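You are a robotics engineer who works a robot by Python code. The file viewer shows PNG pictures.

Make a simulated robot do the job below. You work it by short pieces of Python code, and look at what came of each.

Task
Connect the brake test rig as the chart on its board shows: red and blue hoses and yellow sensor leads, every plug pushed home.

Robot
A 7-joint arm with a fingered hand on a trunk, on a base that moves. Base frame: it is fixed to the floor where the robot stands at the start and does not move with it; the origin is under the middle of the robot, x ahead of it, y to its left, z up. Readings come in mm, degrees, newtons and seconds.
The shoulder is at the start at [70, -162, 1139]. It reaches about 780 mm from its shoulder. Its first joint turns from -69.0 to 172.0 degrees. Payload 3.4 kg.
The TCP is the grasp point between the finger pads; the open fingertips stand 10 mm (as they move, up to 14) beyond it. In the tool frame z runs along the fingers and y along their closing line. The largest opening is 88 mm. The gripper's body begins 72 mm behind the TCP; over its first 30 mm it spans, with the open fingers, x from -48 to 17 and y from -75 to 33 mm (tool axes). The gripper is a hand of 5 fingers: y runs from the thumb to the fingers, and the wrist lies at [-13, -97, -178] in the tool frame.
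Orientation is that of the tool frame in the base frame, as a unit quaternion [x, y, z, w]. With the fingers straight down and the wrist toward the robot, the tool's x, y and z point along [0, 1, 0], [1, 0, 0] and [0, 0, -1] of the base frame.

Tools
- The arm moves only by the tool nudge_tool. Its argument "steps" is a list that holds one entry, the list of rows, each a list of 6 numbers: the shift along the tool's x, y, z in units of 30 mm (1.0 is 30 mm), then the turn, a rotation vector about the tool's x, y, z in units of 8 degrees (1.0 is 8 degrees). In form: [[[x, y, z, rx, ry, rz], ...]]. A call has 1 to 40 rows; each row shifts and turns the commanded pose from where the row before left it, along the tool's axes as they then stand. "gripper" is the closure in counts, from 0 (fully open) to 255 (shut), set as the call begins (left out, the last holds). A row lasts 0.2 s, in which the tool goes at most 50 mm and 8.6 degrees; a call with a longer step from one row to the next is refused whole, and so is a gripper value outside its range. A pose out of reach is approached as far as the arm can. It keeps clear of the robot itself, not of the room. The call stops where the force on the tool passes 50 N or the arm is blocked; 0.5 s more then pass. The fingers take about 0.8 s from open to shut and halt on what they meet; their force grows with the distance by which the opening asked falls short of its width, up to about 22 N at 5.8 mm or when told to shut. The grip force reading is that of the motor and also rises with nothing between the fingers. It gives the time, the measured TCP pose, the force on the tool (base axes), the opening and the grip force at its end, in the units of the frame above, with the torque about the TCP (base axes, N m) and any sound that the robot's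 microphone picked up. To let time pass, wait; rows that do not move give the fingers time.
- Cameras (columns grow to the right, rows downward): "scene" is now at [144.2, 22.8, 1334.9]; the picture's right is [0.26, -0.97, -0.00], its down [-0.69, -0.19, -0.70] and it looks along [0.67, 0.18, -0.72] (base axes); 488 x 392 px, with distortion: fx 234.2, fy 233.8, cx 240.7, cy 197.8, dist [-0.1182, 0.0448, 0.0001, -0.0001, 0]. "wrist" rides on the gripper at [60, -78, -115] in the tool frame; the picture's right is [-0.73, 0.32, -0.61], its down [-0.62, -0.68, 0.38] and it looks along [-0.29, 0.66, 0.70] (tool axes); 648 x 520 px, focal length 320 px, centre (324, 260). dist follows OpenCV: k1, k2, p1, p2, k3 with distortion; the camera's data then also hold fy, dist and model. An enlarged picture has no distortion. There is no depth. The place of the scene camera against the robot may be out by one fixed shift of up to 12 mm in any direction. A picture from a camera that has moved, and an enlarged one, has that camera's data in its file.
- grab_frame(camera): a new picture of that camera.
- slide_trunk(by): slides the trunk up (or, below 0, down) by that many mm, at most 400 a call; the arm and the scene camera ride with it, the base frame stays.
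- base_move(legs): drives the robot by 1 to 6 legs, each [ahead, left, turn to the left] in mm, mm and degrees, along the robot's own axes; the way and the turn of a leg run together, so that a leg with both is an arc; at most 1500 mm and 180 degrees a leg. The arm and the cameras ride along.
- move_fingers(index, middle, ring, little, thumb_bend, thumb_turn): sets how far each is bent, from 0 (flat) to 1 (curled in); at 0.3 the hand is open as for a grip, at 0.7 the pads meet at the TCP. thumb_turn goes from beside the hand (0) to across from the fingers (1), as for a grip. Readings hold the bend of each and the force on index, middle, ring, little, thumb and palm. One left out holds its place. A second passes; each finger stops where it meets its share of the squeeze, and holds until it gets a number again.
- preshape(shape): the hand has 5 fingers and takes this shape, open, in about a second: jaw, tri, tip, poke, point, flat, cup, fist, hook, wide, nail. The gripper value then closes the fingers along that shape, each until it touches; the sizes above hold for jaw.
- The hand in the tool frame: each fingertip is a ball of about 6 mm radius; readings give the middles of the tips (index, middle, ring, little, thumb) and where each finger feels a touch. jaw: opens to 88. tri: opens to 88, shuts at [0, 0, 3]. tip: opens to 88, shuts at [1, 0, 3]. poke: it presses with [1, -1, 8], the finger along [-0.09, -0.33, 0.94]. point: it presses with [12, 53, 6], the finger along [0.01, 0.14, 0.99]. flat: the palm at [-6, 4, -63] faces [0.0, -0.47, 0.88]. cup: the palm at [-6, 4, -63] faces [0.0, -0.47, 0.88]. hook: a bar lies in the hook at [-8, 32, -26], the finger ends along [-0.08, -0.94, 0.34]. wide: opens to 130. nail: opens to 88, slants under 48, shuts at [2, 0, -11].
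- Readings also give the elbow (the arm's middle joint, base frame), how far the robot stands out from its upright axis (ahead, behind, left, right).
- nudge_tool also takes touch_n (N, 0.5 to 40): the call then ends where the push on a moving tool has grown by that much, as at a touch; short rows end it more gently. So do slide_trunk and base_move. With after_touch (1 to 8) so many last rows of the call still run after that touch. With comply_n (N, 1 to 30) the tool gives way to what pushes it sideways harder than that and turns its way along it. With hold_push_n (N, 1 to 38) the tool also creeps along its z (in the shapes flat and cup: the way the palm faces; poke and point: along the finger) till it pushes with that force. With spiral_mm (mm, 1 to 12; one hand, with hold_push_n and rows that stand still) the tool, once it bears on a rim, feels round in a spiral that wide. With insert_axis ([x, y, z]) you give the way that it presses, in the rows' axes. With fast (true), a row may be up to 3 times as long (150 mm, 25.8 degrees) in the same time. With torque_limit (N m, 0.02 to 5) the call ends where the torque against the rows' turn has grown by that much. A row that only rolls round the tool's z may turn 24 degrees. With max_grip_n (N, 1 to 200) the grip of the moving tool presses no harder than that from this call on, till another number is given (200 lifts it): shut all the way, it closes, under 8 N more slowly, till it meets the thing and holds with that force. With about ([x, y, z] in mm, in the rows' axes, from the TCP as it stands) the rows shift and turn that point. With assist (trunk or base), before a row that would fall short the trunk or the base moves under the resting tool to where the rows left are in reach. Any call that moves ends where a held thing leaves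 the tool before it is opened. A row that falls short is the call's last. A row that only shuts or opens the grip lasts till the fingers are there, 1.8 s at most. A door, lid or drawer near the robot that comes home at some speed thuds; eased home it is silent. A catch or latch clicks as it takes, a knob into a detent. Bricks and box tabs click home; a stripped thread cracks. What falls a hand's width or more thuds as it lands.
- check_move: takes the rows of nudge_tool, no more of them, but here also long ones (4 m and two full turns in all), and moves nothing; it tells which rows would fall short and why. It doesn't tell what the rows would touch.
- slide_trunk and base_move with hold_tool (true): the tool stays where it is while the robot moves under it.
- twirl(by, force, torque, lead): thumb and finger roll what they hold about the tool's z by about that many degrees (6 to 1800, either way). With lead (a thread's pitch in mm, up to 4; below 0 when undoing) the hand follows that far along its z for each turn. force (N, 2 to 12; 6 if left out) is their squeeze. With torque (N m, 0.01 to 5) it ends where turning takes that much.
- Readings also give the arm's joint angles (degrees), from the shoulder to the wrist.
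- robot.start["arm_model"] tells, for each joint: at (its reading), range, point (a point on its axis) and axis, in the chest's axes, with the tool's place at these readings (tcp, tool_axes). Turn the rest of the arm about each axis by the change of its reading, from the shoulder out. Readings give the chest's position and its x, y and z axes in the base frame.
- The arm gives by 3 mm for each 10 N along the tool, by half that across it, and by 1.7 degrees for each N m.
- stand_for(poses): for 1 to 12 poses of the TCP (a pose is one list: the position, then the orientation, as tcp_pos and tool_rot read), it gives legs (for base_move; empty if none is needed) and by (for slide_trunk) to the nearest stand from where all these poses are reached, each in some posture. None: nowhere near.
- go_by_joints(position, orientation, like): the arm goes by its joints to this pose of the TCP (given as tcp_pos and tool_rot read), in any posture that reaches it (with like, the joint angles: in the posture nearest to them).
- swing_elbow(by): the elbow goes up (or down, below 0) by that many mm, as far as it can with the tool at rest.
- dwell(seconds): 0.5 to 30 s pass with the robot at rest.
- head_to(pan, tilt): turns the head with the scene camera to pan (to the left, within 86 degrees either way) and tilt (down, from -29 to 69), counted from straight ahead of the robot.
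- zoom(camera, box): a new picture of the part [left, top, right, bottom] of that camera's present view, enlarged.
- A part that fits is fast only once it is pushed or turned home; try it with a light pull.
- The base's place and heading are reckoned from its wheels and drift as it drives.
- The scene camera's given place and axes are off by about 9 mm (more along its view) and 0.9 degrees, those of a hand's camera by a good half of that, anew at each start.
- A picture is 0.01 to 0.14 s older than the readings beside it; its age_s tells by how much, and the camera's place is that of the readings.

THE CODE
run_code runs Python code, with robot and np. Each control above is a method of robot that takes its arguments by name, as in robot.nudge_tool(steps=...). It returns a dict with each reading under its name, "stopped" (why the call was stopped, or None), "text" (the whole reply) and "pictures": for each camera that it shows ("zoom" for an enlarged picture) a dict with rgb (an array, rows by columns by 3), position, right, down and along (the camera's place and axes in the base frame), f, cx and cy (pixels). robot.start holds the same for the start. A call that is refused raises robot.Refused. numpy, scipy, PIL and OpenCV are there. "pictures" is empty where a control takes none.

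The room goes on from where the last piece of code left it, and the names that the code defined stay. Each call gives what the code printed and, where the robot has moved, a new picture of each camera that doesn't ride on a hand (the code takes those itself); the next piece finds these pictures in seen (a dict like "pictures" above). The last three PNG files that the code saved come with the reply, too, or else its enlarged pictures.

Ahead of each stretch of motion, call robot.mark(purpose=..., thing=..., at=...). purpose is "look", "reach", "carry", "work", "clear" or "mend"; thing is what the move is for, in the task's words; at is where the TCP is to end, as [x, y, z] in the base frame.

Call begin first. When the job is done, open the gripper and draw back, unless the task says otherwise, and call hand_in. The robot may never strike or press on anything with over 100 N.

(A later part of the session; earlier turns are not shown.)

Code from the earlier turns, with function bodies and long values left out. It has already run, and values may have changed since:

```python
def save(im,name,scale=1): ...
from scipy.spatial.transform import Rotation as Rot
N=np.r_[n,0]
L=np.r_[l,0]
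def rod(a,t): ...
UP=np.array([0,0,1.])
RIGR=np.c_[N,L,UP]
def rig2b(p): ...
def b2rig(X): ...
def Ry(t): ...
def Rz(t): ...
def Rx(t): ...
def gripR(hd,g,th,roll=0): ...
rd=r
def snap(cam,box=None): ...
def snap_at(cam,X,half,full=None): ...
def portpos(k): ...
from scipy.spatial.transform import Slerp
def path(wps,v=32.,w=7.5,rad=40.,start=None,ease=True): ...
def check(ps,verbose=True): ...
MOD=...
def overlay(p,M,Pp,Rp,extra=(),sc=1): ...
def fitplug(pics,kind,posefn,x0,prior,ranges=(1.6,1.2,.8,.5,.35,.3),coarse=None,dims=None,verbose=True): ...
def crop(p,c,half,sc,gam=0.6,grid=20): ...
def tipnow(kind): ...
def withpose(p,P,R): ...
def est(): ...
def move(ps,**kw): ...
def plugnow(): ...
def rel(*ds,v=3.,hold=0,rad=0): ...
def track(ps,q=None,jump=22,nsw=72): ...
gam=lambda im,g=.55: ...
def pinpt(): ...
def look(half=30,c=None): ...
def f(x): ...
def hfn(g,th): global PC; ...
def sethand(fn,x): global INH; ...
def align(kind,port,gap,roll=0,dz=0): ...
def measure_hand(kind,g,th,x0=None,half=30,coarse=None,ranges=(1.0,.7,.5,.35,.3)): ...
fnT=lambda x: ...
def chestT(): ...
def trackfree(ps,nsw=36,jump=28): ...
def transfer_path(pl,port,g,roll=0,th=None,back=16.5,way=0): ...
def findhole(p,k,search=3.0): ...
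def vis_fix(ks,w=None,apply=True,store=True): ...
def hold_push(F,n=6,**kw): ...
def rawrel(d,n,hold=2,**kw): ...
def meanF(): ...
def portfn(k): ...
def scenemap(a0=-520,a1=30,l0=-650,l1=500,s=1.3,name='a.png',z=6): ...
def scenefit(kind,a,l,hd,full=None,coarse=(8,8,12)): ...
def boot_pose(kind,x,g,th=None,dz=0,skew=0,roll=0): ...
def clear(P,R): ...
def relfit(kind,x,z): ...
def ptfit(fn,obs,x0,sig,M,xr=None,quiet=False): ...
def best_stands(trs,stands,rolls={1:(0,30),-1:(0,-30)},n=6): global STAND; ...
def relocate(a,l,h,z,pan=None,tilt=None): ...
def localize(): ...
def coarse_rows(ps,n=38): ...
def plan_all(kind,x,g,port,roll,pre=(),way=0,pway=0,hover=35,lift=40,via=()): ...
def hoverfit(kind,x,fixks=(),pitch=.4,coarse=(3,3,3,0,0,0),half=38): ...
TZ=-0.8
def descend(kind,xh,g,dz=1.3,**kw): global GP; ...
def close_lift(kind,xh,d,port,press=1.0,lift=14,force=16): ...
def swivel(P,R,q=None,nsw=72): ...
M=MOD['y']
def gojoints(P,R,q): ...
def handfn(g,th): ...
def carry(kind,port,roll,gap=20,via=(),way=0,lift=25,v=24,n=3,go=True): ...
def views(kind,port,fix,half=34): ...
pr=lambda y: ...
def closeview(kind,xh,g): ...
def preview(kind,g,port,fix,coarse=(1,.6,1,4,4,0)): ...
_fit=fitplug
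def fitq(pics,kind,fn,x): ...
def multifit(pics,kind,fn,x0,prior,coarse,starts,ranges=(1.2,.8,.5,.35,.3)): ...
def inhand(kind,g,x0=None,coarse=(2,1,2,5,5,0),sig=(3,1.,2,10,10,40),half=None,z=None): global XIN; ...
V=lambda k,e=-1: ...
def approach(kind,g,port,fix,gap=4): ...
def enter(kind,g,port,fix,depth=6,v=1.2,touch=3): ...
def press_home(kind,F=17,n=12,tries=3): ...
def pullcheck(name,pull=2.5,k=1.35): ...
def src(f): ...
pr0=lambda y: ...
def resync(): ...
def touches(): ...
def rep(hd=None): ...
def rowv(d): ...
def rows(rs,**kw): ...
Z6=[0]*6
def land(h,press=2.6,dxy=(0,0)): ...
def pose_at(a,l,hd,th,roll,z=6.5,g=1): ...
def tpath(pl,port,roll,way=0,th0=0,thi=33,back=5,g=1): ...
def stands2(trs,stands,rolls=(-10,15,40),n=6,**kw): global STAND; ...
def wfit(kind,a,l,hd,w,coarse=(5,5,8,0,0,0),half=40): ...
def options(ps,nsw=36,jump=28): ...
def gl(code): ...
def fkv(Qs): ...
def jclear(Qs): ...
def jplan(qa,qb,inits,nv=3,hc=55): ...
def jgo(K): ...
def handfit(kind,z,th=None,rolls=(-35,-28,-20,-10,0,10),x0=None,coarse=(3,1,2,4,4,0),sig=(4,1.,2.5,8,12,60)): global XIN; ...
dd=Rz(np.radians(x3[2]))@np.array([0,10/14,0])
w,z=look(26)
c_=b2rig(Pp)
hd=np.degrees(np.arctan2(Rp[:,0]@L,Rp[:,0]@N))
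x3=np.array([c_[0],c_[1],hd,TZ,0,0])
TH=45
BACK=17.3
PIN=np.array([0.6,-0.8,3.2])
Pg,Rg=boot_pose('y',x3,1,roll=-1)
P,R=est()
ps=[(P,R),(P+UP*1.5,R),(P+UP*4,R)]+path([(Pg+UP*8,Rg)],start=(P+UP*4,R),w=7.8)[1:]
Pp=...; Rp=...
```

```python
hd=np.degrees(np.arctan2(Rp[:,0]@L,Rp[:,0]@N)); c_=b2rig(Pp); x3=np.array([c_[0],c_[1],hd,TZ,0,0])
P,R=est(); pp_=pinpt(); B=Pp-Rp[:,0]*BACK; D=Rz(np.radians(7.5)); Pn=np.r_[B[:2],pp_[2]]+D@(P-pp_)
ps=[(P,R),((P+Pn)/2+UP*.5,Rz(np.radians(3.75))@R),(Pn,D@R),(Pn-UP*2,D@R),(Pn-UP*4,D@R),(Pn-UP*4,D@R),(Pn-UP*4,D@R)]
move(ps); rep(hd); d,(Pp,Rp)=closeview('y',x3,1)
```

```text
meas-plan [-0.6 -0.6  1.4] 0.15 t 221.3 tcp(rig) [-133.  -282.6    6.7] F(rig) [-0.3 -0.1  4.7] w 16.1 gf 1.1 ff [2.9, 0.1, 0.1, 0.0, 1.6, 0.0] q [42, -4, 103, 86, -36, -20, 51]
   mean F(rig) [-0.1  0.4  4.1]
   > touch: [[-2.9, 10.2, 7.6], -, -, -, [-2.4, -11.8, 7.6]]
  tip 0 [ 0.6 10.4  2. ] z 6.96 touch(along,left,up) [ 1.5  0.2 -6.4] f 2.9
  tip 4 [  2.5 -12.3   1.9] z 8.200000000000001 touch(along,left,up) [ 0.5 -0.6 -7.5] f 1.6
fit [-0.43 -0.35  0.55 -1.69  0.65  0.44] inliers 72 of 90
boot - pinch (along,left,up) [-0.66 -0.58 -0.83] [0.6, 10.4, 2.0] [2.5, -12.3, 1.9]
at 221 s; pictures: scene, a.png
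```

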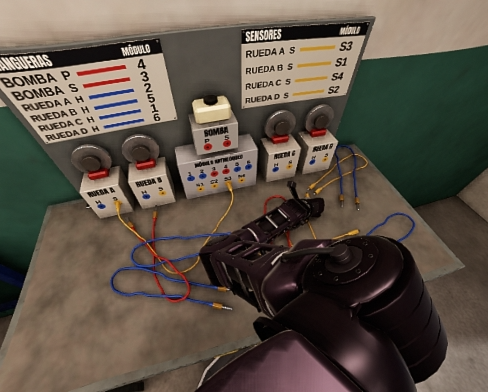

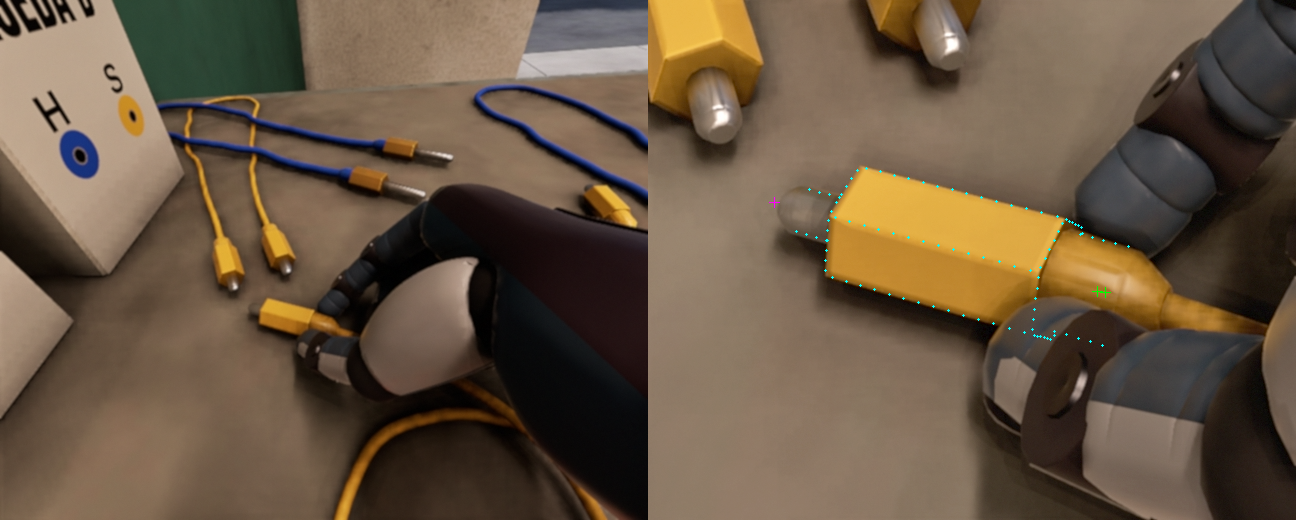

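```python
def hf(kind,z=None,first=False):
    global XIN
    if z is None: w,z=look(26 if kind=='y' else 40,None if kind=='y' else pinpt()+est()[1]@gripR(0,1,TH).T[:,0]*20)
    handfit(kind,z,rolls=(-12,0,12) if first else (XIN[5]-6,XIN[5],XIN[5]+6),x0=None if first else XIN,coarse=(2,1,2,5,5,0) if first else (1.5,.8,1.5,4,4,0))
    Pp,Rp=plugnow(); P,R=est(); B=R.T@(Pp-Rp[:,0]*BACK-P); print('  boot in tool',B.round(2),'in grip frame',(gripR(0,1,TH)@B).round(2)); return gam(overlay(z,MOD[kind],*plugnow()),.65)
rows([rowv((0,0,-1.5))]+[Z6]*3,gripper=255,max_grip_n=22); rep(hd); i1=hf('y',first=True)
rows([Z6]*2,max_grip_n=13); rep(hd); i2=hf('y')
robot.mark(purpose='carry',thing='yellow plug to RUEDA C S',at=(portpos('CS')-N*28).tolist())
rows([rowv((0,0,4))]*3+[Z6]); rep(hd); i3=hf('y')
rows([rowv((0.2,0,0.4))]*8); rep(hd); i4=hf('y')
save(np.vstack([np.hstack([i1,i2]),np.hstack([i3,i4])]),'a.png')
```

```text
t 222.5 tcp(rig) [-133.  -283.4    7.1] F(rig) [-0.8  1.5  5. ] w 11.8 gf 21.9 ff [17.6, 0.0, 0.1, 0.1, 18.6, 0.0] q [43, -4, 104, 86, -34, -19, 49]
   mean F(rig) [-0.4  1.   4.7]
   > touch: [[1.0, 5.1, 1.7], -, -, -, [1.2, -4.7, 1.6]]
  tip 0 [0.9 8.5 1.5] z 7.6 touch(along,left,up) [ 0.2  3.4 -0.1] f 17.6
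  tip 4 [ 1.9 -8.1  0.3] z 9.010000000000002 touch(along,left,up) [ 0.4 -3.4 -1.4] f 18.6
   63.9 [ 2.5 -0.1 -1.  -4.2 -0.4 -4.7]
   59.6 [ 2.4 -0.7 -2.  -1.8 -4.4 -4.7]
   43.1 [ 1.   0.3 -0.7 -1.5 -4.4  1.1]
plug axis [ 0.943 -0.333  0.006] centre [-112.9 -290.4    6.6] in tool [14.7  1.6 15.5]
  world roll -5.2
  boot in tool [2.43 0.29 3.39] in grip frame [ 4.12 -0.29 -0.67]
t 223.3 tcp(rig) [-132.9 -283.2    6.9] F(rig) [-0.9  0.7  4. ] w 12.6 gf 13.9 ff [10.5, 0.0, 0.0, 0.1, 13.7, 0.0] q [43, -4, 104, 86, -34, -19, 49]
   mean F(rig) [-0.7  0.7  4.9]
   > touch: [[2.2, 4.7, 3.8], -, -, -, [2.0, -5.7, 2.9]]
  tip 0 [2.8 7.6 2. ] z 8.31 touch(along,left,up) [ 0.8  2.9 -1.7] f 10.5
  tip 4 [ 1.9 -8.1  0.3] z 8.76 touch(along,left,up) [ 1.9 -2.4 -1.8] f 13.7
   63.0 [ 2.1 -0.8 -1.2  0.4  0.4 -6.4]
   52.3 [ 4.7 -2.4 -3.8  5.4 -7.3 -6.8]
   48.6 [  4.8  -2.9  -4.7   7.3 -10.1  -7.2]
plug axis [ 0.967 -0.254 -0.01 ] centre [-112.  -289.2    6.3] in tool [15.1  0.4 15.8]
  world roll -6.8
  boot in tool [2.99 0.51 3.53] in grip frame [ 4.6  -0.51 -0.38]
t 224.4 tcp(rig) [-131.1 -281.8   16.8] F(rig) [1.5 0.5 0.7] w 10.8 gf 5.2 ff [3.4, 0.0, 0.1, 0.0, 3.3, 0.1] q [46, -4, 106, 88, -31, -20, 42]
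   > touch: [[0.2, 5.0, 2.5], -, -, -, [0.8, -4.1, 3.0]]
  tip 0 [0.4 8.3 2. ] z 16.71 touch(along,left,up) [ 0.2  3.3 -0.5] f 3.4
  tip 4 [ 0.6 -9.4  2.4] z 16.43 touch(along,left,up) [ 0.6 -5.3 -0.2] f 3.3
   61.6 [ 2.7 -0.7 -1.  -2.6  4.6 -6. ]
   31.6 [  6.4  -4.   -6.3   8.1 -12.3  -6.9]
plug axis [ 0.948 -0.305 -0.087] centre [-110.7 -288.4   13.3] in tool [12.9  1.  18. ]
  world roll -6.5
  boot in tool [1.73 0.18 4.8 ] in grip frame [ 4.62 -0.18 -2.17]
t 226.4 tcp(rig) [-129.9 -283.9   16.9] F(rig) [-0.5  0.4  0.7] w 9.6 gf 6.2 ff [3.8, 0.0, 0.0, 0.0, 3.7, 0.1] q [51, -2, 113, 89, -20, -17, 24]
   > touch: [[-1.2, 5.3, 4.5], -, -, -, [0.3, -4.6, 3.3]]
  tip 0 [1.3 8.2 3.7] z 16.15 touch(along,left,up) [-1.2  2.9 -2.3] f 3.8
  tip 4 [ 0.6 -9.4  2.4] z 16.46 touch(along,left,up) [ 0.4 -4.8 -0.8] f 3.7
   60.6 [ 2.  -0.3  0.4 -0.7  2.  -4.4]
   53.9 [ 4.1 -1.9 -2.3  6.4 -9.4 -4.8]
   48.4 [  4.9  -2.4  -3.2   8.6 -12.7  -5.3]
plug axis [ 0.961 -0.274 -0.042] centre [-109.3 -288.6   15.1] in tool [14.4 -0.1 16.9]
  world roll -4.8
  boot in tool [ 2.64 -0.34  4.21] in grip frame [ 4.85  0.34 -1.11]
at 226 s; pictures: scene, a.png
```

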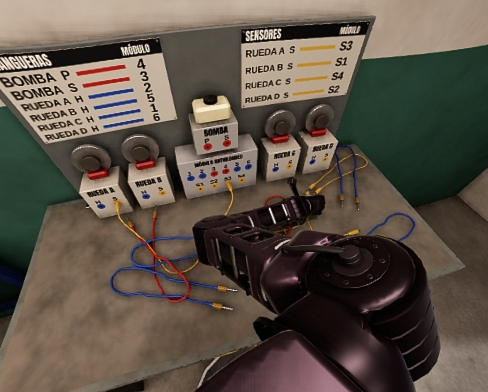

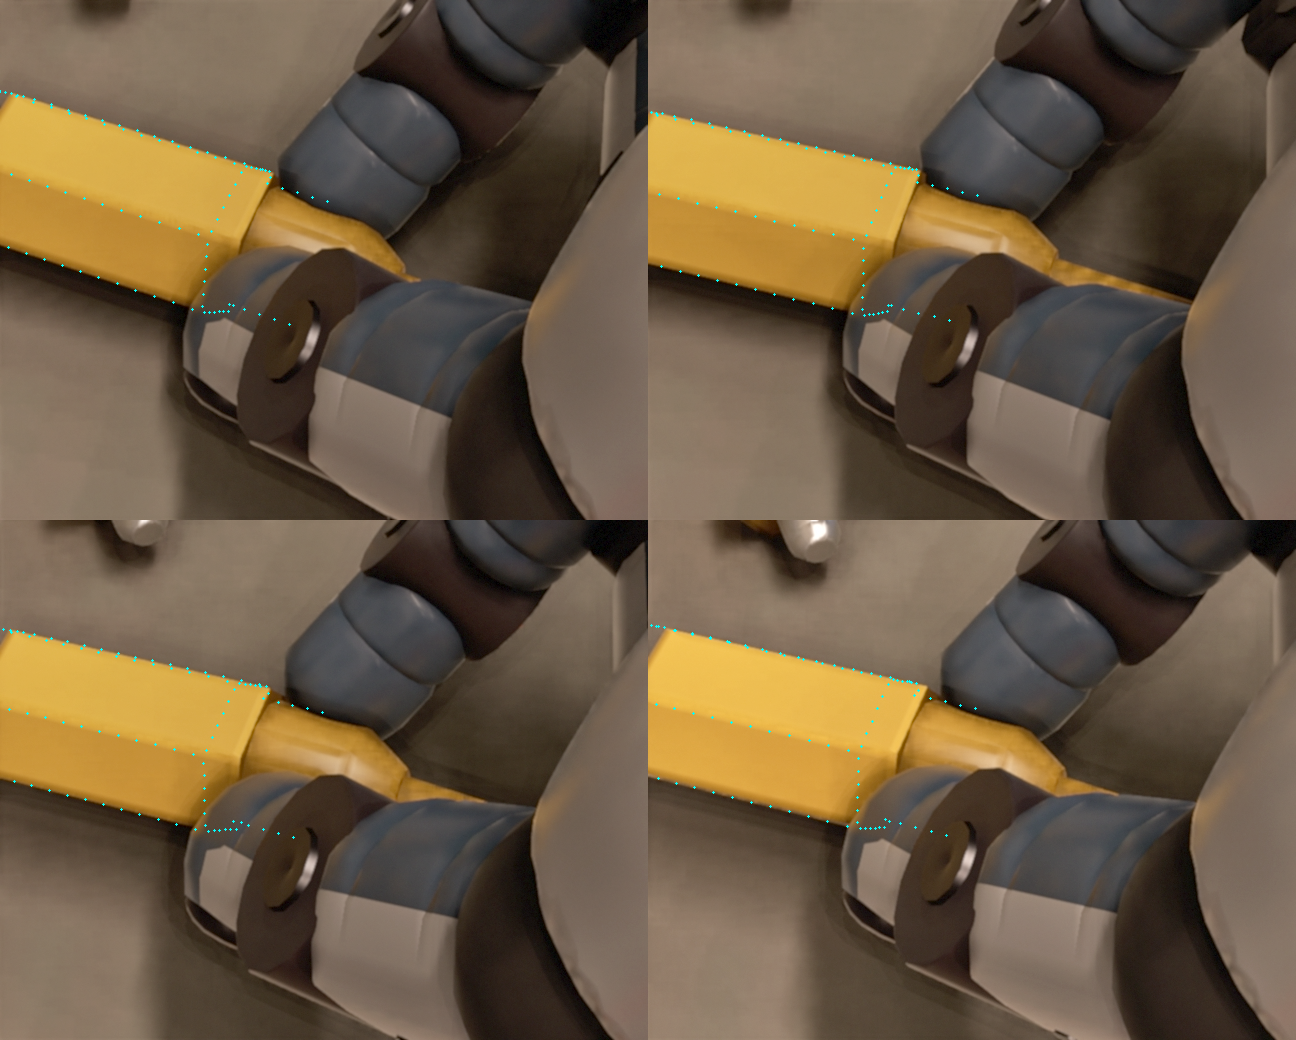

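```python
def hf(kind,z=None,first=False):
    global XIN
    if z is None:
        ax=est()[1]@gripR(0,1,TH).T[:,0]; w,z=look(32 if kind=='y' else 44,pinpt()+ax*(18 if kind=='y' else 27))
    handfit(kind,z,rolls=(-12,0,12) if first else (XIN[5]-6,XIN[5],XIN[5]+6),x0=None if first else XIN,coarse=(2.5,1,2,5,5,0) if first else (1.5,.8,1.5,4,4,0),sig=(3,.8,1.5,8,10,40))
    Pp,Rp=plugnow(); P,R=est(); B=R.T@(Pp-Rp[:,0]*BACK-P); print('  boot in tool',B.round(2),'in grip frame',(gripR(0,1,TH)@B).round(2)); return gam(overlay(z,MOD[kind],*plugnow(),extra=[pinpt()]),.65)
i1=hf('y',first=True); print(rd['bend'])
Pt,Rt=align('y','CS',12,roll=8); P,R=est()
ps=path([(P+UP*22+N*6,R),(Pt-N*12,Rt),(Pt,Rt)],v=16,w=6,start=est(),rad=18)
b,qs=track(ps+[(Pt+N*25,Rt)]); print(b,qs[-1].round())
if check(ps):
    move(ps); rep(); print(rd['bend'])
    w=withpose(snap('wrist'),*est()); vis_fix(['CS','CH','DH'],w); i2=hf('y'); print('tip',tipnow('y').round(2),'port',b2rig(portpos('CS')).round(2))
    save(np.hstack([i1,i2]),'a.png')
```

```text
80.1 [-1.1 -0.2  0.5 -1.   2.3 -4.3]
   73.0 [-0.4 -0.8 -1.1 -0.5  1.5  3.2]
plug axis [ 0.959 -0.28  -0.047] centre [-112.2 -287.8   15.2] in tool [12.3 -0.1 14.7]
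  world roll -4.7
  boot in tool [ 0.55 -0.41  1.96] in grip frame [ 1.77  0.41 -1.  ]
[0.67, 1.0, 1.0, 1.0, 0.66, 1.0]
22.70548461610843 [ 62.   9. 114.  79. -13. -29.   2.]
9 rows; hand clearance 14.6 | every row is in reach
meas-plan [0.1 0.1 1.3] 0.24 t 228.4 tcp(rig) [ -53.2 -258.8   59.4] F(rig) [-0.   0.3  0.7] w 9.2 gf 5.3 ff [3.8, 0.1, 0.0, 0.1, 3.8, 0.0] q [54, 3, 105, 86, -14, -36, 16]
   > touch: [[0.3, 5.5, 4.1], -, -, -, [1.0, -3.9, 3.0]]
  tip 0 [1.3 8.2 3.7] z 58.169999999999995 touch(along,left,up) [-0.4  2.8 -0.6] f 3.8
  tip 4 [ 1.3 -9.   1.8] z 61.76 touch(along,left,up) [ 0.8 -4.9 -1.7] f 3.8
[0.67, 1.0, 1.0, 1.0, 0.66, 1.0]
  hole CS off(l,z) [-0.68 -0.74] r 3.26 44
  hole CH off(l,z) [-0.36 -0.74] r 3.73 46
  hole DH off(l,z) [-1.04 -0.77] r 3.65 41
  fix [0.41 0.38 0.17]
   76.9 [-0.9 -0.1 -0.3 -2.2  0.  -3.5]
   72.4 [-0.5 -0.3 -1.4 -2.1 -0.7  3. ]
plug axis [ 0.999 -0.026  0.035] centre [ -33.7 -258.3   59.6] in tool [12.6  0.3 14.6]
  world roll 4.3
  boot in tool [ 0.43 -0.33  2.37] in grip frame [ 1.98  0.33 -1.37]
tip [ -11.29 -258.85   60.34] port [   0.   -258.31   58.04]
at 228 s; pictures: scene, a.png
```

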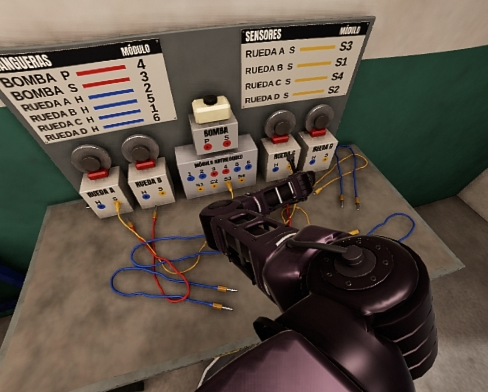

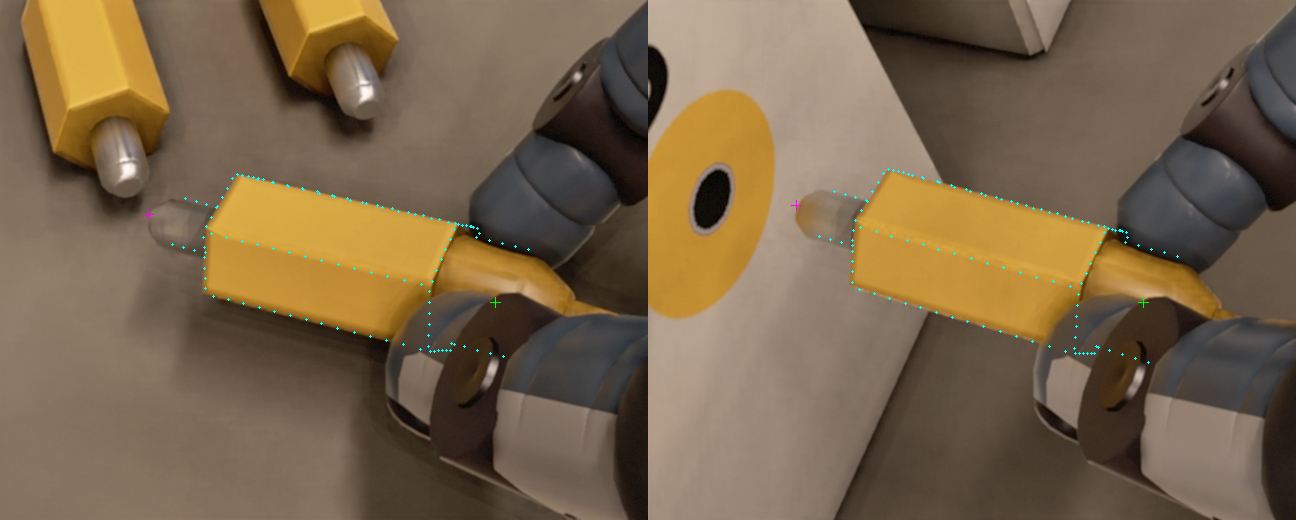

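```python
def align2(kind,port,gap,pitch=2.5,roll=0):
    P,R=est(); Pp,Rp=plugnow(); ax=Rp[:,0]
    h_=np.arctan2(ax@L,ax@N); D=rod(UP,-h_); a2=D@ax; D=rod(L,np.arctan2(a2@UP,a2@N)+np.radians(pitch))@D; D=rod(N,np.radians(roll))@D
    tip=Pp+ax*(MOD[kind]['Lh']/2+MOD[kind]['pl']); return portpos(port)-N*gap+D@(P-tip),D@R
def atport(kind,port,fix,first=False):
    w=withpose(snap('wrist'),*est()); vis_fix(list(fix),w,store=False); im=hf(kind,first=first); print('  tip-port',(tipnow(kind)-b2rig(portpos(port))).round(2)); return w,im
robot.mark(purpose='work',thing='push the yellow plug into RUEDA C S',at=(portpos('CS')-N*29).tolist())
Pt,Rt=align2('y','CS',2.5); ps=path([(Pt,Rt)],v=4,w=3,start=est(),ease=False)
move(ps); w,i1=atport('y','CS',['CS','CH','DH','DS'])
e=b2rig(portpos('CS'))-tipnow('y')
if np.abs(e[1:]).max()<2.5:
    move(rel((max(e[0]-1.5,.3),e[1],e[2]),(e[0]+7,e[1],e[2]),v=1.2),touch_n=3); rep(); print(rd['bend'])
    w,i2=atport('y','CS',['CH','DH','DS'])
save(np.hstack([i1,i2]),'a.png')
```

```text
meas-plan [-0.5 -0.2  0.4] 0.47 t 229.4 tcp(rig) [ -44.8 -258.3   61.6] F(rig) [ 0.3 -0.6  0.7] w 9.2 gf 5.9 ff [3.7, 0.0, 0.1, 0.0, 3.8, 0.0] q [57, 5, 105, 84, -23, -36, 16]
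   > touch: [[0.1, 5.0, 3.7], -, -, -, [0.4, -3.5, 2.9]]
  hole CS off(l,z) [ 0.49 -0.09] r 3.24 48
  hole CH off(l,z) [ 0.46 -0.01] r 3.71 44
  hole DH off(l,z) [ 0.86 -0.23] r 3.64 43
  hole DS off(l,z) [ 1.19 -0.41] r 3.16 33
  fix [-0.31 -0.37  0.73]
   76.5 [-0.8 -0.1 -0.4 -2.4 -0.6 -3.4]
   72.6 [-0.2 -0.7 -1.9 -2.  -1.7  3. ]
plug axis [ 1.    -0.006 -0.031] centre [ -25.3 -258.9   60. ] in tool [12.8  0.4 14.6]
  world roll 4.2
  boot in tool [ 0.4  -0.32  2.47] in grip frame [ 2.03  0.32 -1.46]
  tip-port [-2.94 -0.69  1.29]
STOPPED: stopped in row 8: the force on the tool changed by as much as was asked; the commanded pose now lies on the row's line, as far along as the tool got
meas-plan [-5.7 -0.4 -1. ] 0.27 t 231.4 tcp(rig) [ -41.5 -258.9   60. ] F(rig) [-2.1  1.  -0.4] w 8.6 gf 11.6 ff [8.9, 0.1, 0.0, 0.1, 9.1, 0.0] q [57, 6, 106, 82, -24, -35, 17]
   > touch: [[2.2, 5.4, 2.5], -, -, -, [2.6, -3.3, 2.9]]
  tip 0 [2.8 7.3 3. ] z 59.33 touch(along,left,up) [-0.8  1.9  0.2] f 8.9
  tip 4 [ 1.9 -8.1  1.4] z 61.9 touch(along,left,up) [ 1.7 -4.6 -1.2] f 9.1
[0.69, 1.0, 1.0, 1.0, 0.68, 1.0]
  hole CH off(l,z) [ 0.26 -0.45] r 3.73 43
  hole DH off(l,z) [-0.13 -0.12] r 3.65 41
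  hole DS off(l,z) [-0.   -0.15] r 3.18 32
  fix [ 0.16 -0.23 -0.05]
   73.6 [ 1.7 -0.2 -1.6 -6.3  6.5  4.7]
   71.3 [ 2.6 -1.5 -3.5 -5.   3.7 -6.4]
   65.1 [ 1.9 -1.9 -4.3 -3.4  1.1 -6.3]
plug axis [ 0.986 -0.055 -0.159] centre [ -18.3 -259.6   55.4] in tool [13.1  1.6 18. ]
  world roll 12.0
  boot in tool [ 2.44 -0.23  4.52] in grip frame [ 4.92  0.23 -1.47]
  tip-port [ 3.8  -2.56 -6.23]
at 231 s; pictures: scene, a.png
```

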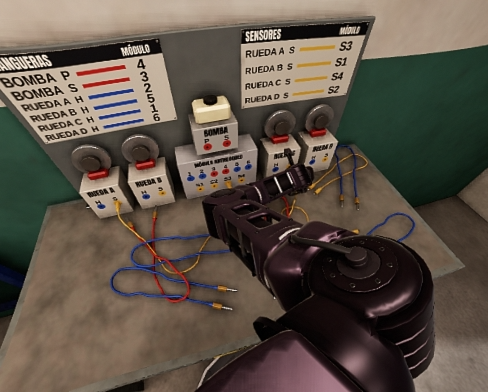

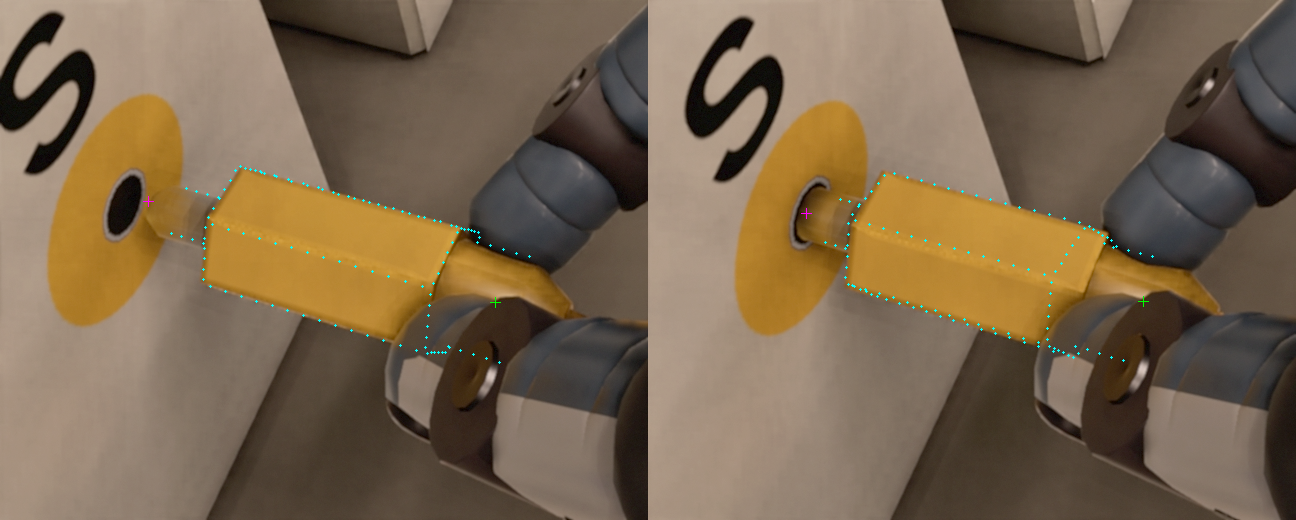

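```python
def pic(half=30,c=None):
    w,z=look(half,pinpt()+N*18 if c is None else c); return gam(z['rgb'],.7)
rows([rowv((1.2,0,0))]*2+[Z6],max_grip_n=17); rep(); print(rd['bend']); i1=pic()
save(i1,'a.png',1.5)
```

```text
STOPPED: stopped in row 3: the held thing left the tool; the commanded pose is now the measured one
t 232.6 tcp(rig) [ -35.2 -257.    61.1] F(rig) [ 0.3  0.4 -0.2] w 0.0 gf 16.1 ff [0.0, 0.1, 0.0, 0.1, 0.1, 0.0] q [58, 6, 106, 82, -24, -34, 17]
  tip 0 [0.9 3.7 4.1] z 58.629999999999995 touch(along,left,up) None f 0.0
  tip 4 [ 0.9 -5.1  3.2] z 60.449999999999996 touch(along,left,up) None f 0.1
[0.68, 0.93, 0.95, 0.96, 0.7, 1.0]
at 233 s; pictures: scene, a.png
```

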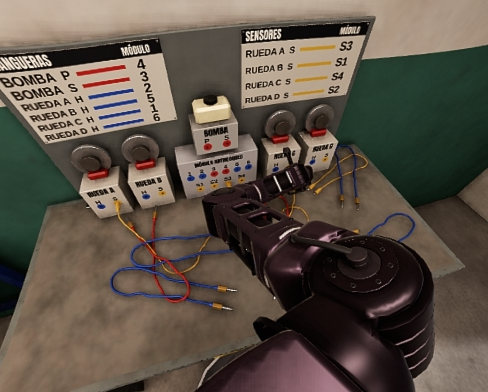

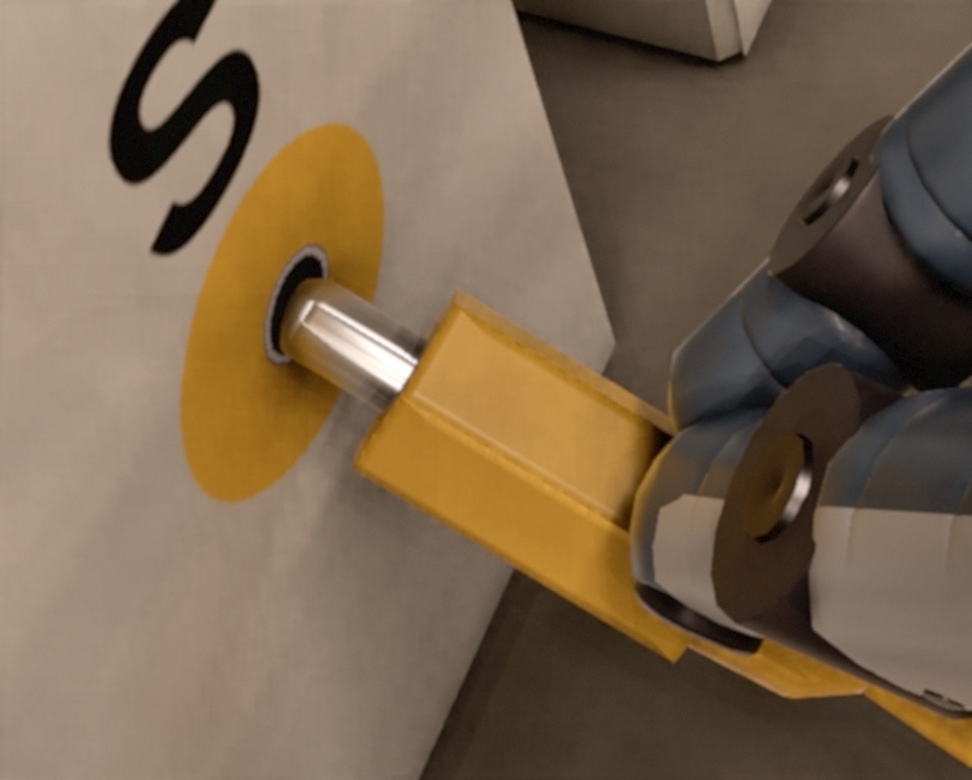

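```python
w=withpose(snap('wrist'),*est()); vis_fix(['CH','DH','DS'],w,store=False); w,z=look(34,pinpt()+N*14-UP*8)
full=snap('scene'); zs=snap_at('scene',portpos('CS')-N*25-UP*10,45,full)
save(crop(z,(300,260),240,2,gam=.7),'a.png'); save(gam(zs['rgb'],.7),'b.png',2); save(gam(w['rgb'],.7),'c.png')
```

```text
hole CH off(l,z) [0.06 0.47] r 3.72 45
  hole DH off(l,z) [-0.2   0.27] r 3.65 37
  hole DS off(l,z) [-0.22  0.13] r 3.16 32
  fix [ 0.05 -0.03 -0.38]
at 233 s; pictures: a.png, b.png, c.png
```

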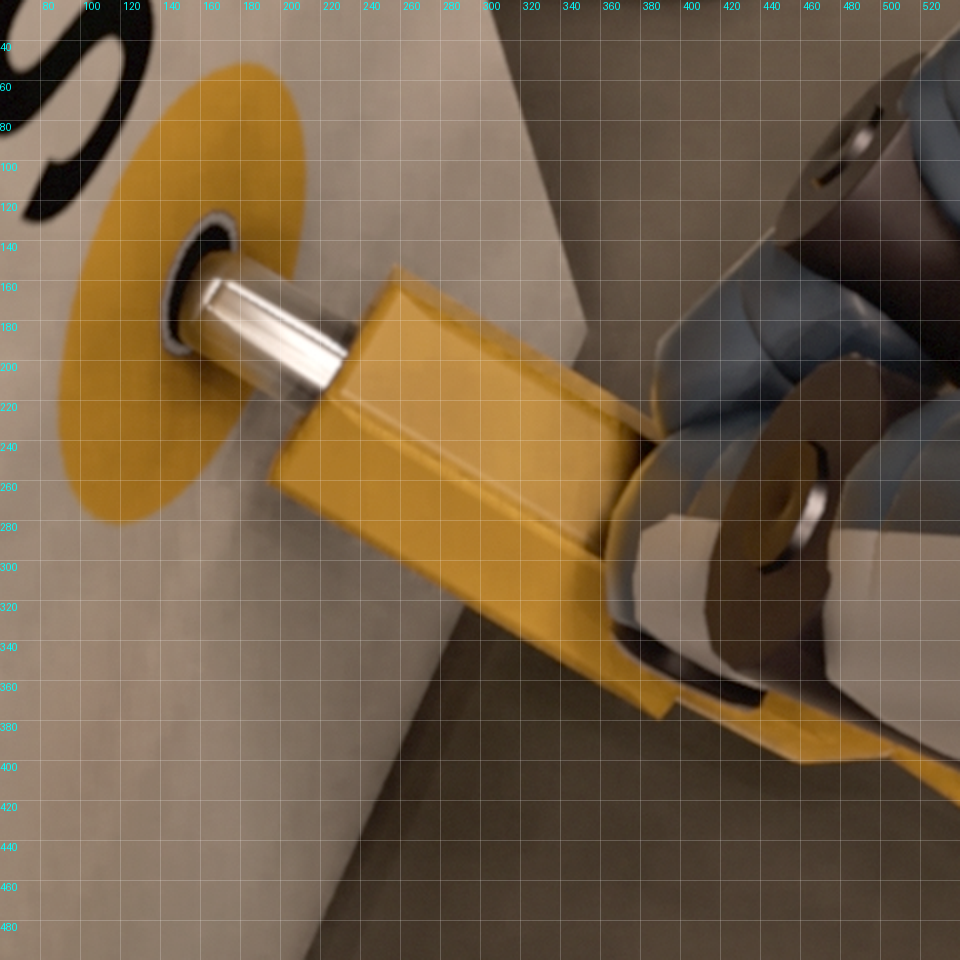

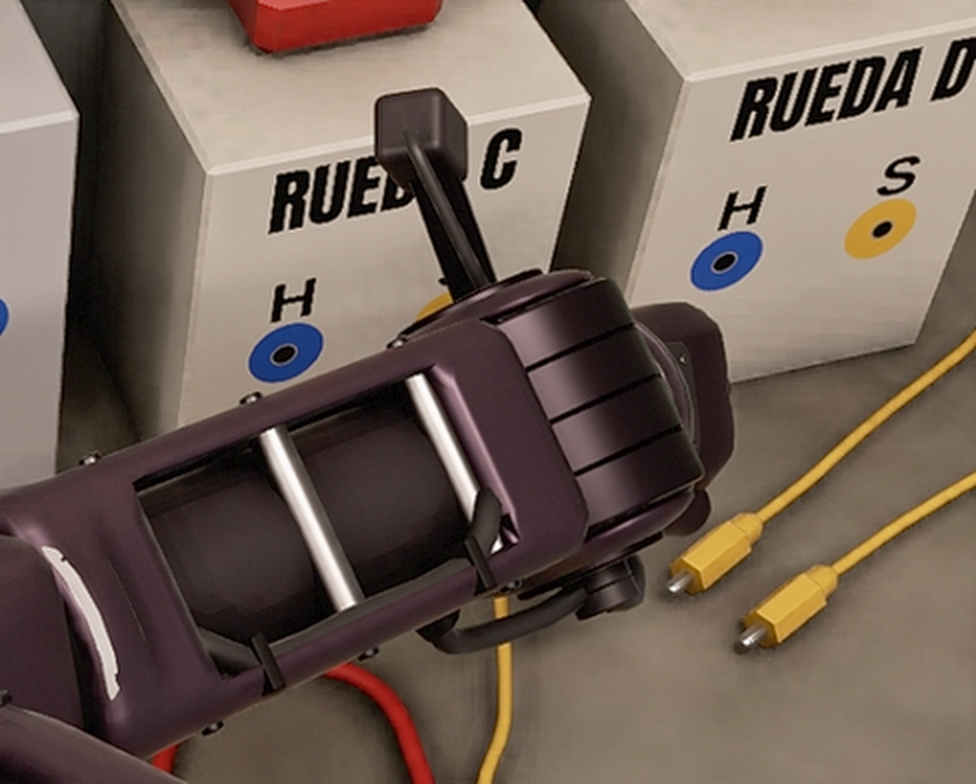

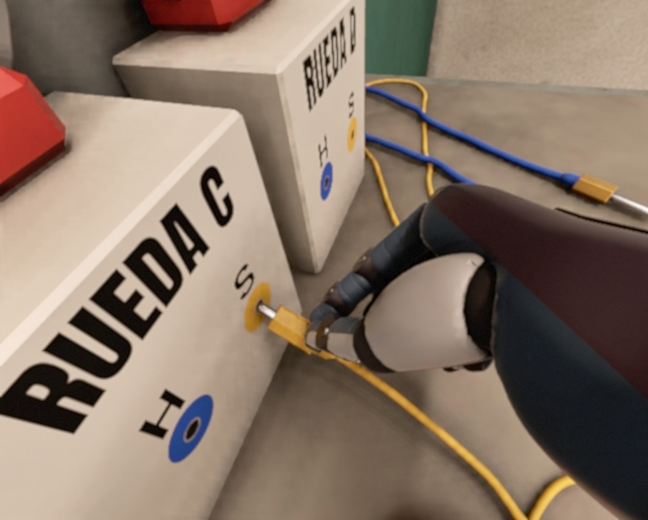

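```python
def hangfn(port,kind='y'):
    def fn(x):
        Rp=RIGR@Rz(np.radians(x[3]))@Ry(np.radians(x[4]))@Rx(np.radians(x[5]))
        return portpos(port)+RIGR@x[:3]-Rp[:,0]*(MOD[kind]['Lh']/2+MOD[kind]['pl']),Rp
    return fn
fnh=hangfn('CS')
obs=[(z,'pt',V(0,1),(195,260),.15),(z,'pt',V(1,1),(224,216),.2),(z,'pt',V(2,1),(258,163),.25),(z,'pt',V(3,1),(258,152),.25),(z,'pt',V(0,-1),(390,379),.15),
     (z,'ln',V(1,-1),(350,294),.2),(z,'ln',V(3,-1),(380,235),.2),(z,'pt',np.array([-23.,0,0]),(510,390),1.)]
xh=ptfit(fnh,obs,[0,0,0,0,-20,0],(1.5,1,1,30,40,40),M)
xh=fitplug([z],'y',fnh,xh,lambda x:np.array(x)/np.array((1.5,1,1,30,40,40))*2,ranges=(.6,.4,.3))
Pp,Rp=fnh(xh); print(b2rig(Pp)); save(gam(overlay(z,M,Pp,Rp,sc=2),.7),'a.png')
def flatpose(Pp,Rp,threl,rollrel,back):
    R=Rp@gripR(0,1,threl,rollrel); return Pp-Rp[:,0]*back-R@PIN,R
for rr in (30,-30):
  for tr in (25,35):
    Pf,Rf=flatpose(Pp,Rp,tr,rr,6); Ri=RIGR@gripR(0,1,tr,rr+xh[5]); Pi=portpos('CS')-N*16-Ri@PIN
    ps=path([(Pf+UP*10,Rf),(Pf,Rf),(Pi-N*12,Ri),(Pi,Ri)],start=est(),v=10,rad=0); b,qs=track(ps)
    print(rr,tr,clear(Pf,Rf).min(),clear(Pi,Ri).min(),round(b),qs[-1].round())
```

```text
[  2.12  -0.33   0.09  -4.89 -28.69   4.3    0.     0.  ] +- [0.3  0.32 0.77 0.59 1.24 1.18 2.   2.  ] cost 6.7
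[-0.5  0.5  0.7 -0.2 -0.1 -0.6 -0.   1.2 -0.6  1.   0.5  1.8 -0.9 -1.4  1.4 -0.3  0.1 -0.2 -0.7  0.1  0.   0. ]
fit [  1.72   0.02   1.22  -5.41 -26.61   3.04] inliers 58 of 120
[ -18.218 -256.408   49.226]
30 25 22 13 27 [ 72.  31. 119.  55. -70. -51.  34.]
30 35 17 15 32 [  2.  70. -17.  65.  59. -44. 131.]
-30 25 23 -11 25 [ 65.   9. 118.  58. -13.  22. -32.]
-30 35 24 12 23 [ 61.   6. 115.  63. -35.  15.   2.]
at 233 s; pictures: a.png
```

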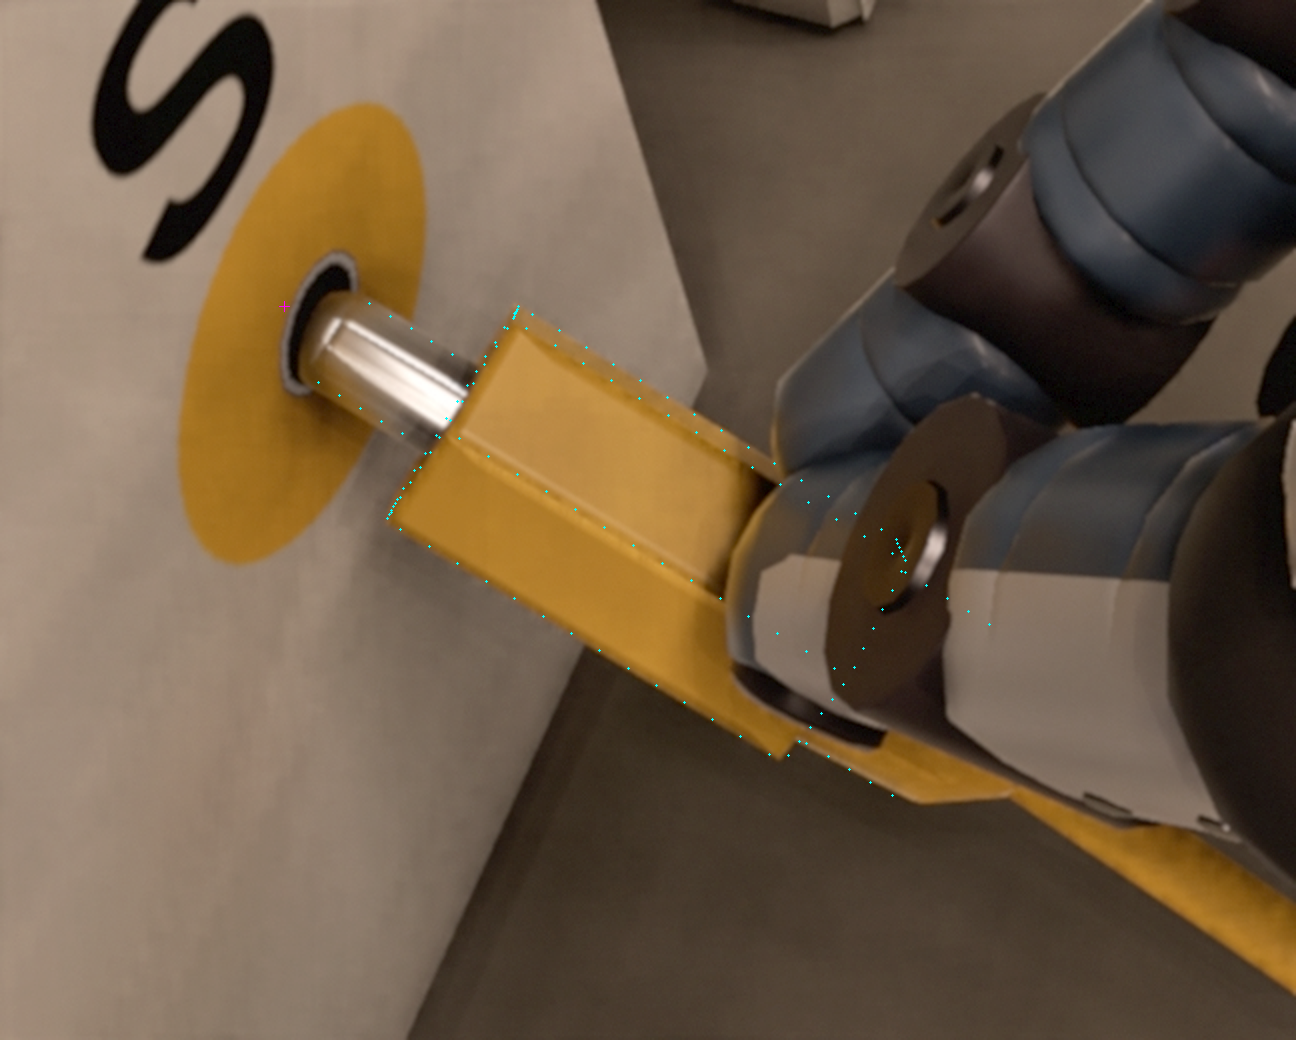

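```python
xh=np.array([1.9,-0.15,0.7,-5.2,-27.5,3.6]); Pp,Rp=fnh(xh)
TH=28; BACK=6
Pf,Rf=flatpose(Pp,Rp,TH,28,BACK); upv=Rp@rod(np.array([1.,0,0]),np.radians(28))@np.array([0,0,1.])
robot.mark(purpose='mend',thing='take the hanging yellow plug by its flats',at=Pf.tolist())
P,R=est()
ps=[(P,R),(P+UP*1.5,R),(P+UP*3,R)]+path([(Pf+upv*14,Rf)],start=(P+UP*3,R),v=8,w=7)[1:]
ps+=path([(Pf+upv*1,Rf)],start=ps[-1],v=5)[1:]
if check(ps):
    move(ps,gripper=183); print(rd['fingertips'])
    w=withpose(snap('wrist'),*est()); vis_fix(['CH','DH','DS'],w,store=False); w,z=look(34,pinpt()+N*8)
    save(np.hstack([gam(w['rgb'],.7),gam(overlay(z,M,Pp,Rp,extra=[pinpt(),Pp-Rp[:,0]*BACK]),.7)]),'a.png')
```

```text
12 rows; hand clearance 22.2 | every row is in reach
meas-plan [-0.2 -1.1 -0.6] 0.27 t 235.6 tcp(rig) [ -26.  -259.7   46.3] F(rig) [ 0.6  0.8 -0.3] w 23.5 gf 0.0 ff [0.0, 0.0, 0.1, 0.0, 0.0, 0.0] q [52, 15, 111, 74, -3, -53, 16]
[[-0.2, 18.4, 4.3], [-7.3, -3.0, -39.9], [-21.7, -5.7, -46.8], [-31.2, -6.6, -52.4], [-0.1, -19.5, 2.3]]
  hole CH off(l,z) [0.89 0.86] r 3.7 46
  hole DH off(l,z) [1.46 0.62] r 3.67 42
  hole DS off(l,z) [1.74 0.43] r 3.22 44
  fix [-0.39 -1.14 -0.13]
at 236 s; pictures: scene, a.png
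```

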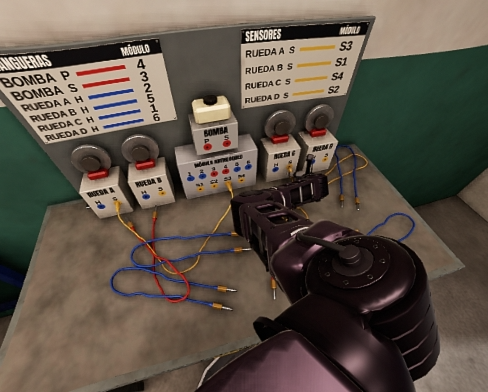

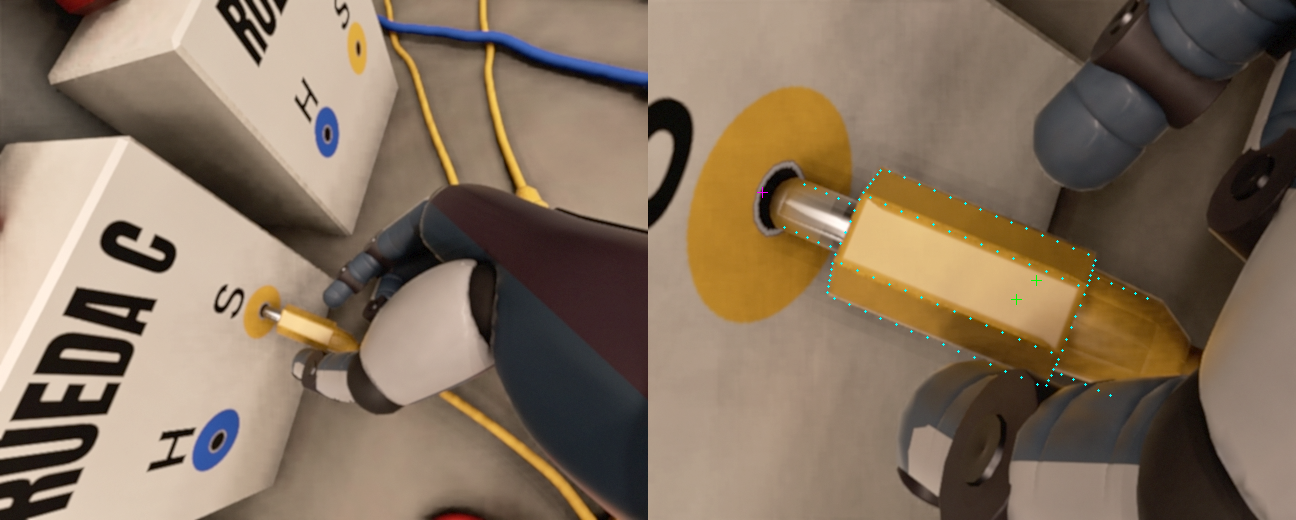

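```python
e=(Pp-Rp[:,0]*BACK-pinpt())@RIGR; print(e)
move(rel(tuple(e),v=2,hold=1))
rows([Z6]*4,gripper=255,max_grip_n=16); rep()
XIN=np.array([0,0,0,0,0,-28.]); 
w,i1=atport('y','CS',['CH','DH','DS']); save(i1,'a.png',1.5)
```

```text
[1.278 2.382 0.57 ]
meas-plan [ 0.5  1.8 -0.9] 0.08 t 236.2 tcp(rig) [ -25.3 -256.3   45.2] F(rig) [0.3 0.5 1. ] w 23.5 gf 0.0 ff [0.0, 0.0, 0.1, 0.1, 0.1, 0.1] q [52, 14, 111, 74, -3, -52, 16]
t 238.0 tcp(rig) [ -25.4 -256.2   45. ] F(rig) [-1.4 -0.5 -0.3] w 5.3 gf 15.9 ff [15.9, 0.0, 0.2, 0.0, 15.1, 0.0] q [52, 14, 111, 74, -3, -52, 16]
   mean F(rig) [-0.2 -0.2 -0.3]
   > touch: [[0.8, 3.8, 3.6], -, -, -, [-0.9, -8.5, 2.3]]
  tip 0 [1.  7.5 3.8] z 42.23 touch(along,left,up) [-0.9  3.2  1.6] f 15.9
  tip 4 [  0.1 -10.8   2.1] z 50.75 touch(along,left,up) [-0.  -1.6 -1.9] f 15.1
  hole CH off(l,z) [0.81 0.17] r 3.69 44
  hole DH off(l,z) [1.51 0.16] r 3.64 43
  hole DS off(l,z) [1.94 0.06] r 3.21 46
  fix [-0.47 -1.06  0.48]
   68.5 [ -0.2  -0.8   0.   -1.6  -0.1 -24.5]
   66.2 [ -0.2  -0.9  -0.1  -1.6  -0.1 -29.3]
plug axis [ 0.885 -0.104  0.454] centre [ -18.  -256.1   48.4] in tool [ 5.7 -0.7  5.7]
  world roll 6.9
  boot in tool [ 0.37 -0.82  2.85] in grip frame [ 1.67  0.82 -2.34]
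  tip-port [ 1.79 -0.11  0.54]
at 238 s; pictures: scene, a.png
```

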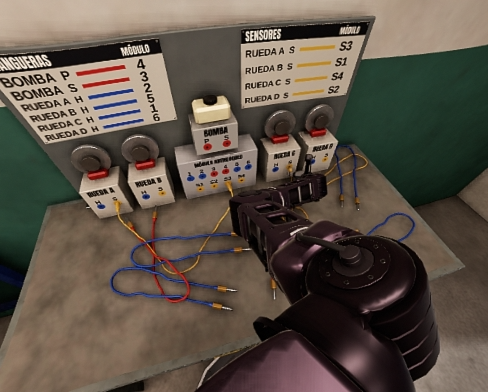

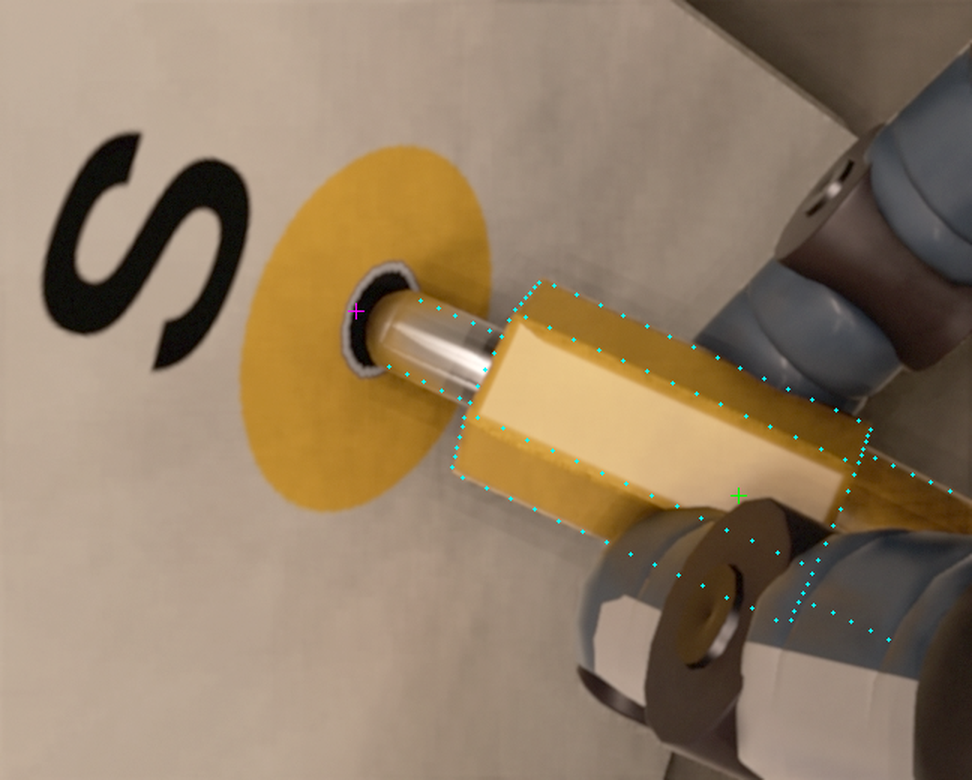

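```python
def swing(kind,port,gap,pitch=0,n=5):
    P,R=est(); Pt,Rt=align2(kind,port,gap,pitch=pitch); tl=R.T@(rig2b(tipnow(kind))-P); t0_=P+R@tl; t1_=Pt+Rt@tl
    S=Slerp([0,1],Rot.from_matrix([R,Rt])); return [((t0_+(t1_-t0_)*t)-S(t).as_matrix()@tl,S(t).as_matrix()) for t in np.linspace(0,1,n+1)]
robot.mark(purpose='work',thing='push the yellow plug into RUEDA C S',at=(portpos('CS')-N*20).tolist())
ps=swing('y','CS',-0.8,n=6); print(clear(*ps[-1]).min(),clear(ps[-1][0]+N*13,ps[-1][1]).min())
if check(ps):
    move(ps,touch_n=6); rep(); w,i1=atport('y','CS',['CH','DH','DS']); save(i1,'a.png',1.5)
```

```text
24 11
6 rows; hand clearance 21.5 | every row is in reach
meas-plan [-0.7  1.5  2.4] 0.29 t 240.2 tcp(rig) [ -30.2 -258.8   62.5] F(rig) [-0.7 -1.4 -1.9] w 5.3 gf 15.8 ff [16.2, 0.1, 0.1, 0.0, 14.5, 0.1] q [59, 22, 101, 65, -45, -64, 36]
   > touch: [[1.3, 4.8, 3.7], -, -, -, [0.7, -7.8, 1.6]]
  tip 0 [1.  7.5 3.8] z 55.9 touch(along,left,up) [0.1 2.2 1.6] f 16.2
  tip 4 [  1.3 -11.1   2. ] z 67.28 touch(along,left,up) [-0.6 -2.8 -1.7] f 14.5
  hole DH off(l,z) [-1.07 -3.46] r 3.62 23
  hole DS off(l,z) [-1.71 -2.96] r 3.29 23
  fix [ 0.5  -0.64  0.54]
   43.9 [ -0.3  -0.7   0.   -3.   -1.4 -24.8]
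   42.8 [ -0.2  -1.6  -1.3  -2.9   0.3 -29.4]
   36.9 [ -0.   -1.3  -0.6  -0.3  -3.3 -24. ]
plug axis [ 1.    -0.031  0.002] centre [ -21.3 -257.8   61. ] in tool [ 6.2 -0.8  5.4]
  world roll 7.4
  boot in tool [ 0.86 -1.12  2.73] in grip frame [ 2.04  1.12 -2.01]
  tip-port [ 1.09 -0.2   2.99]
at 240 s; pictures: scene, a.png
```

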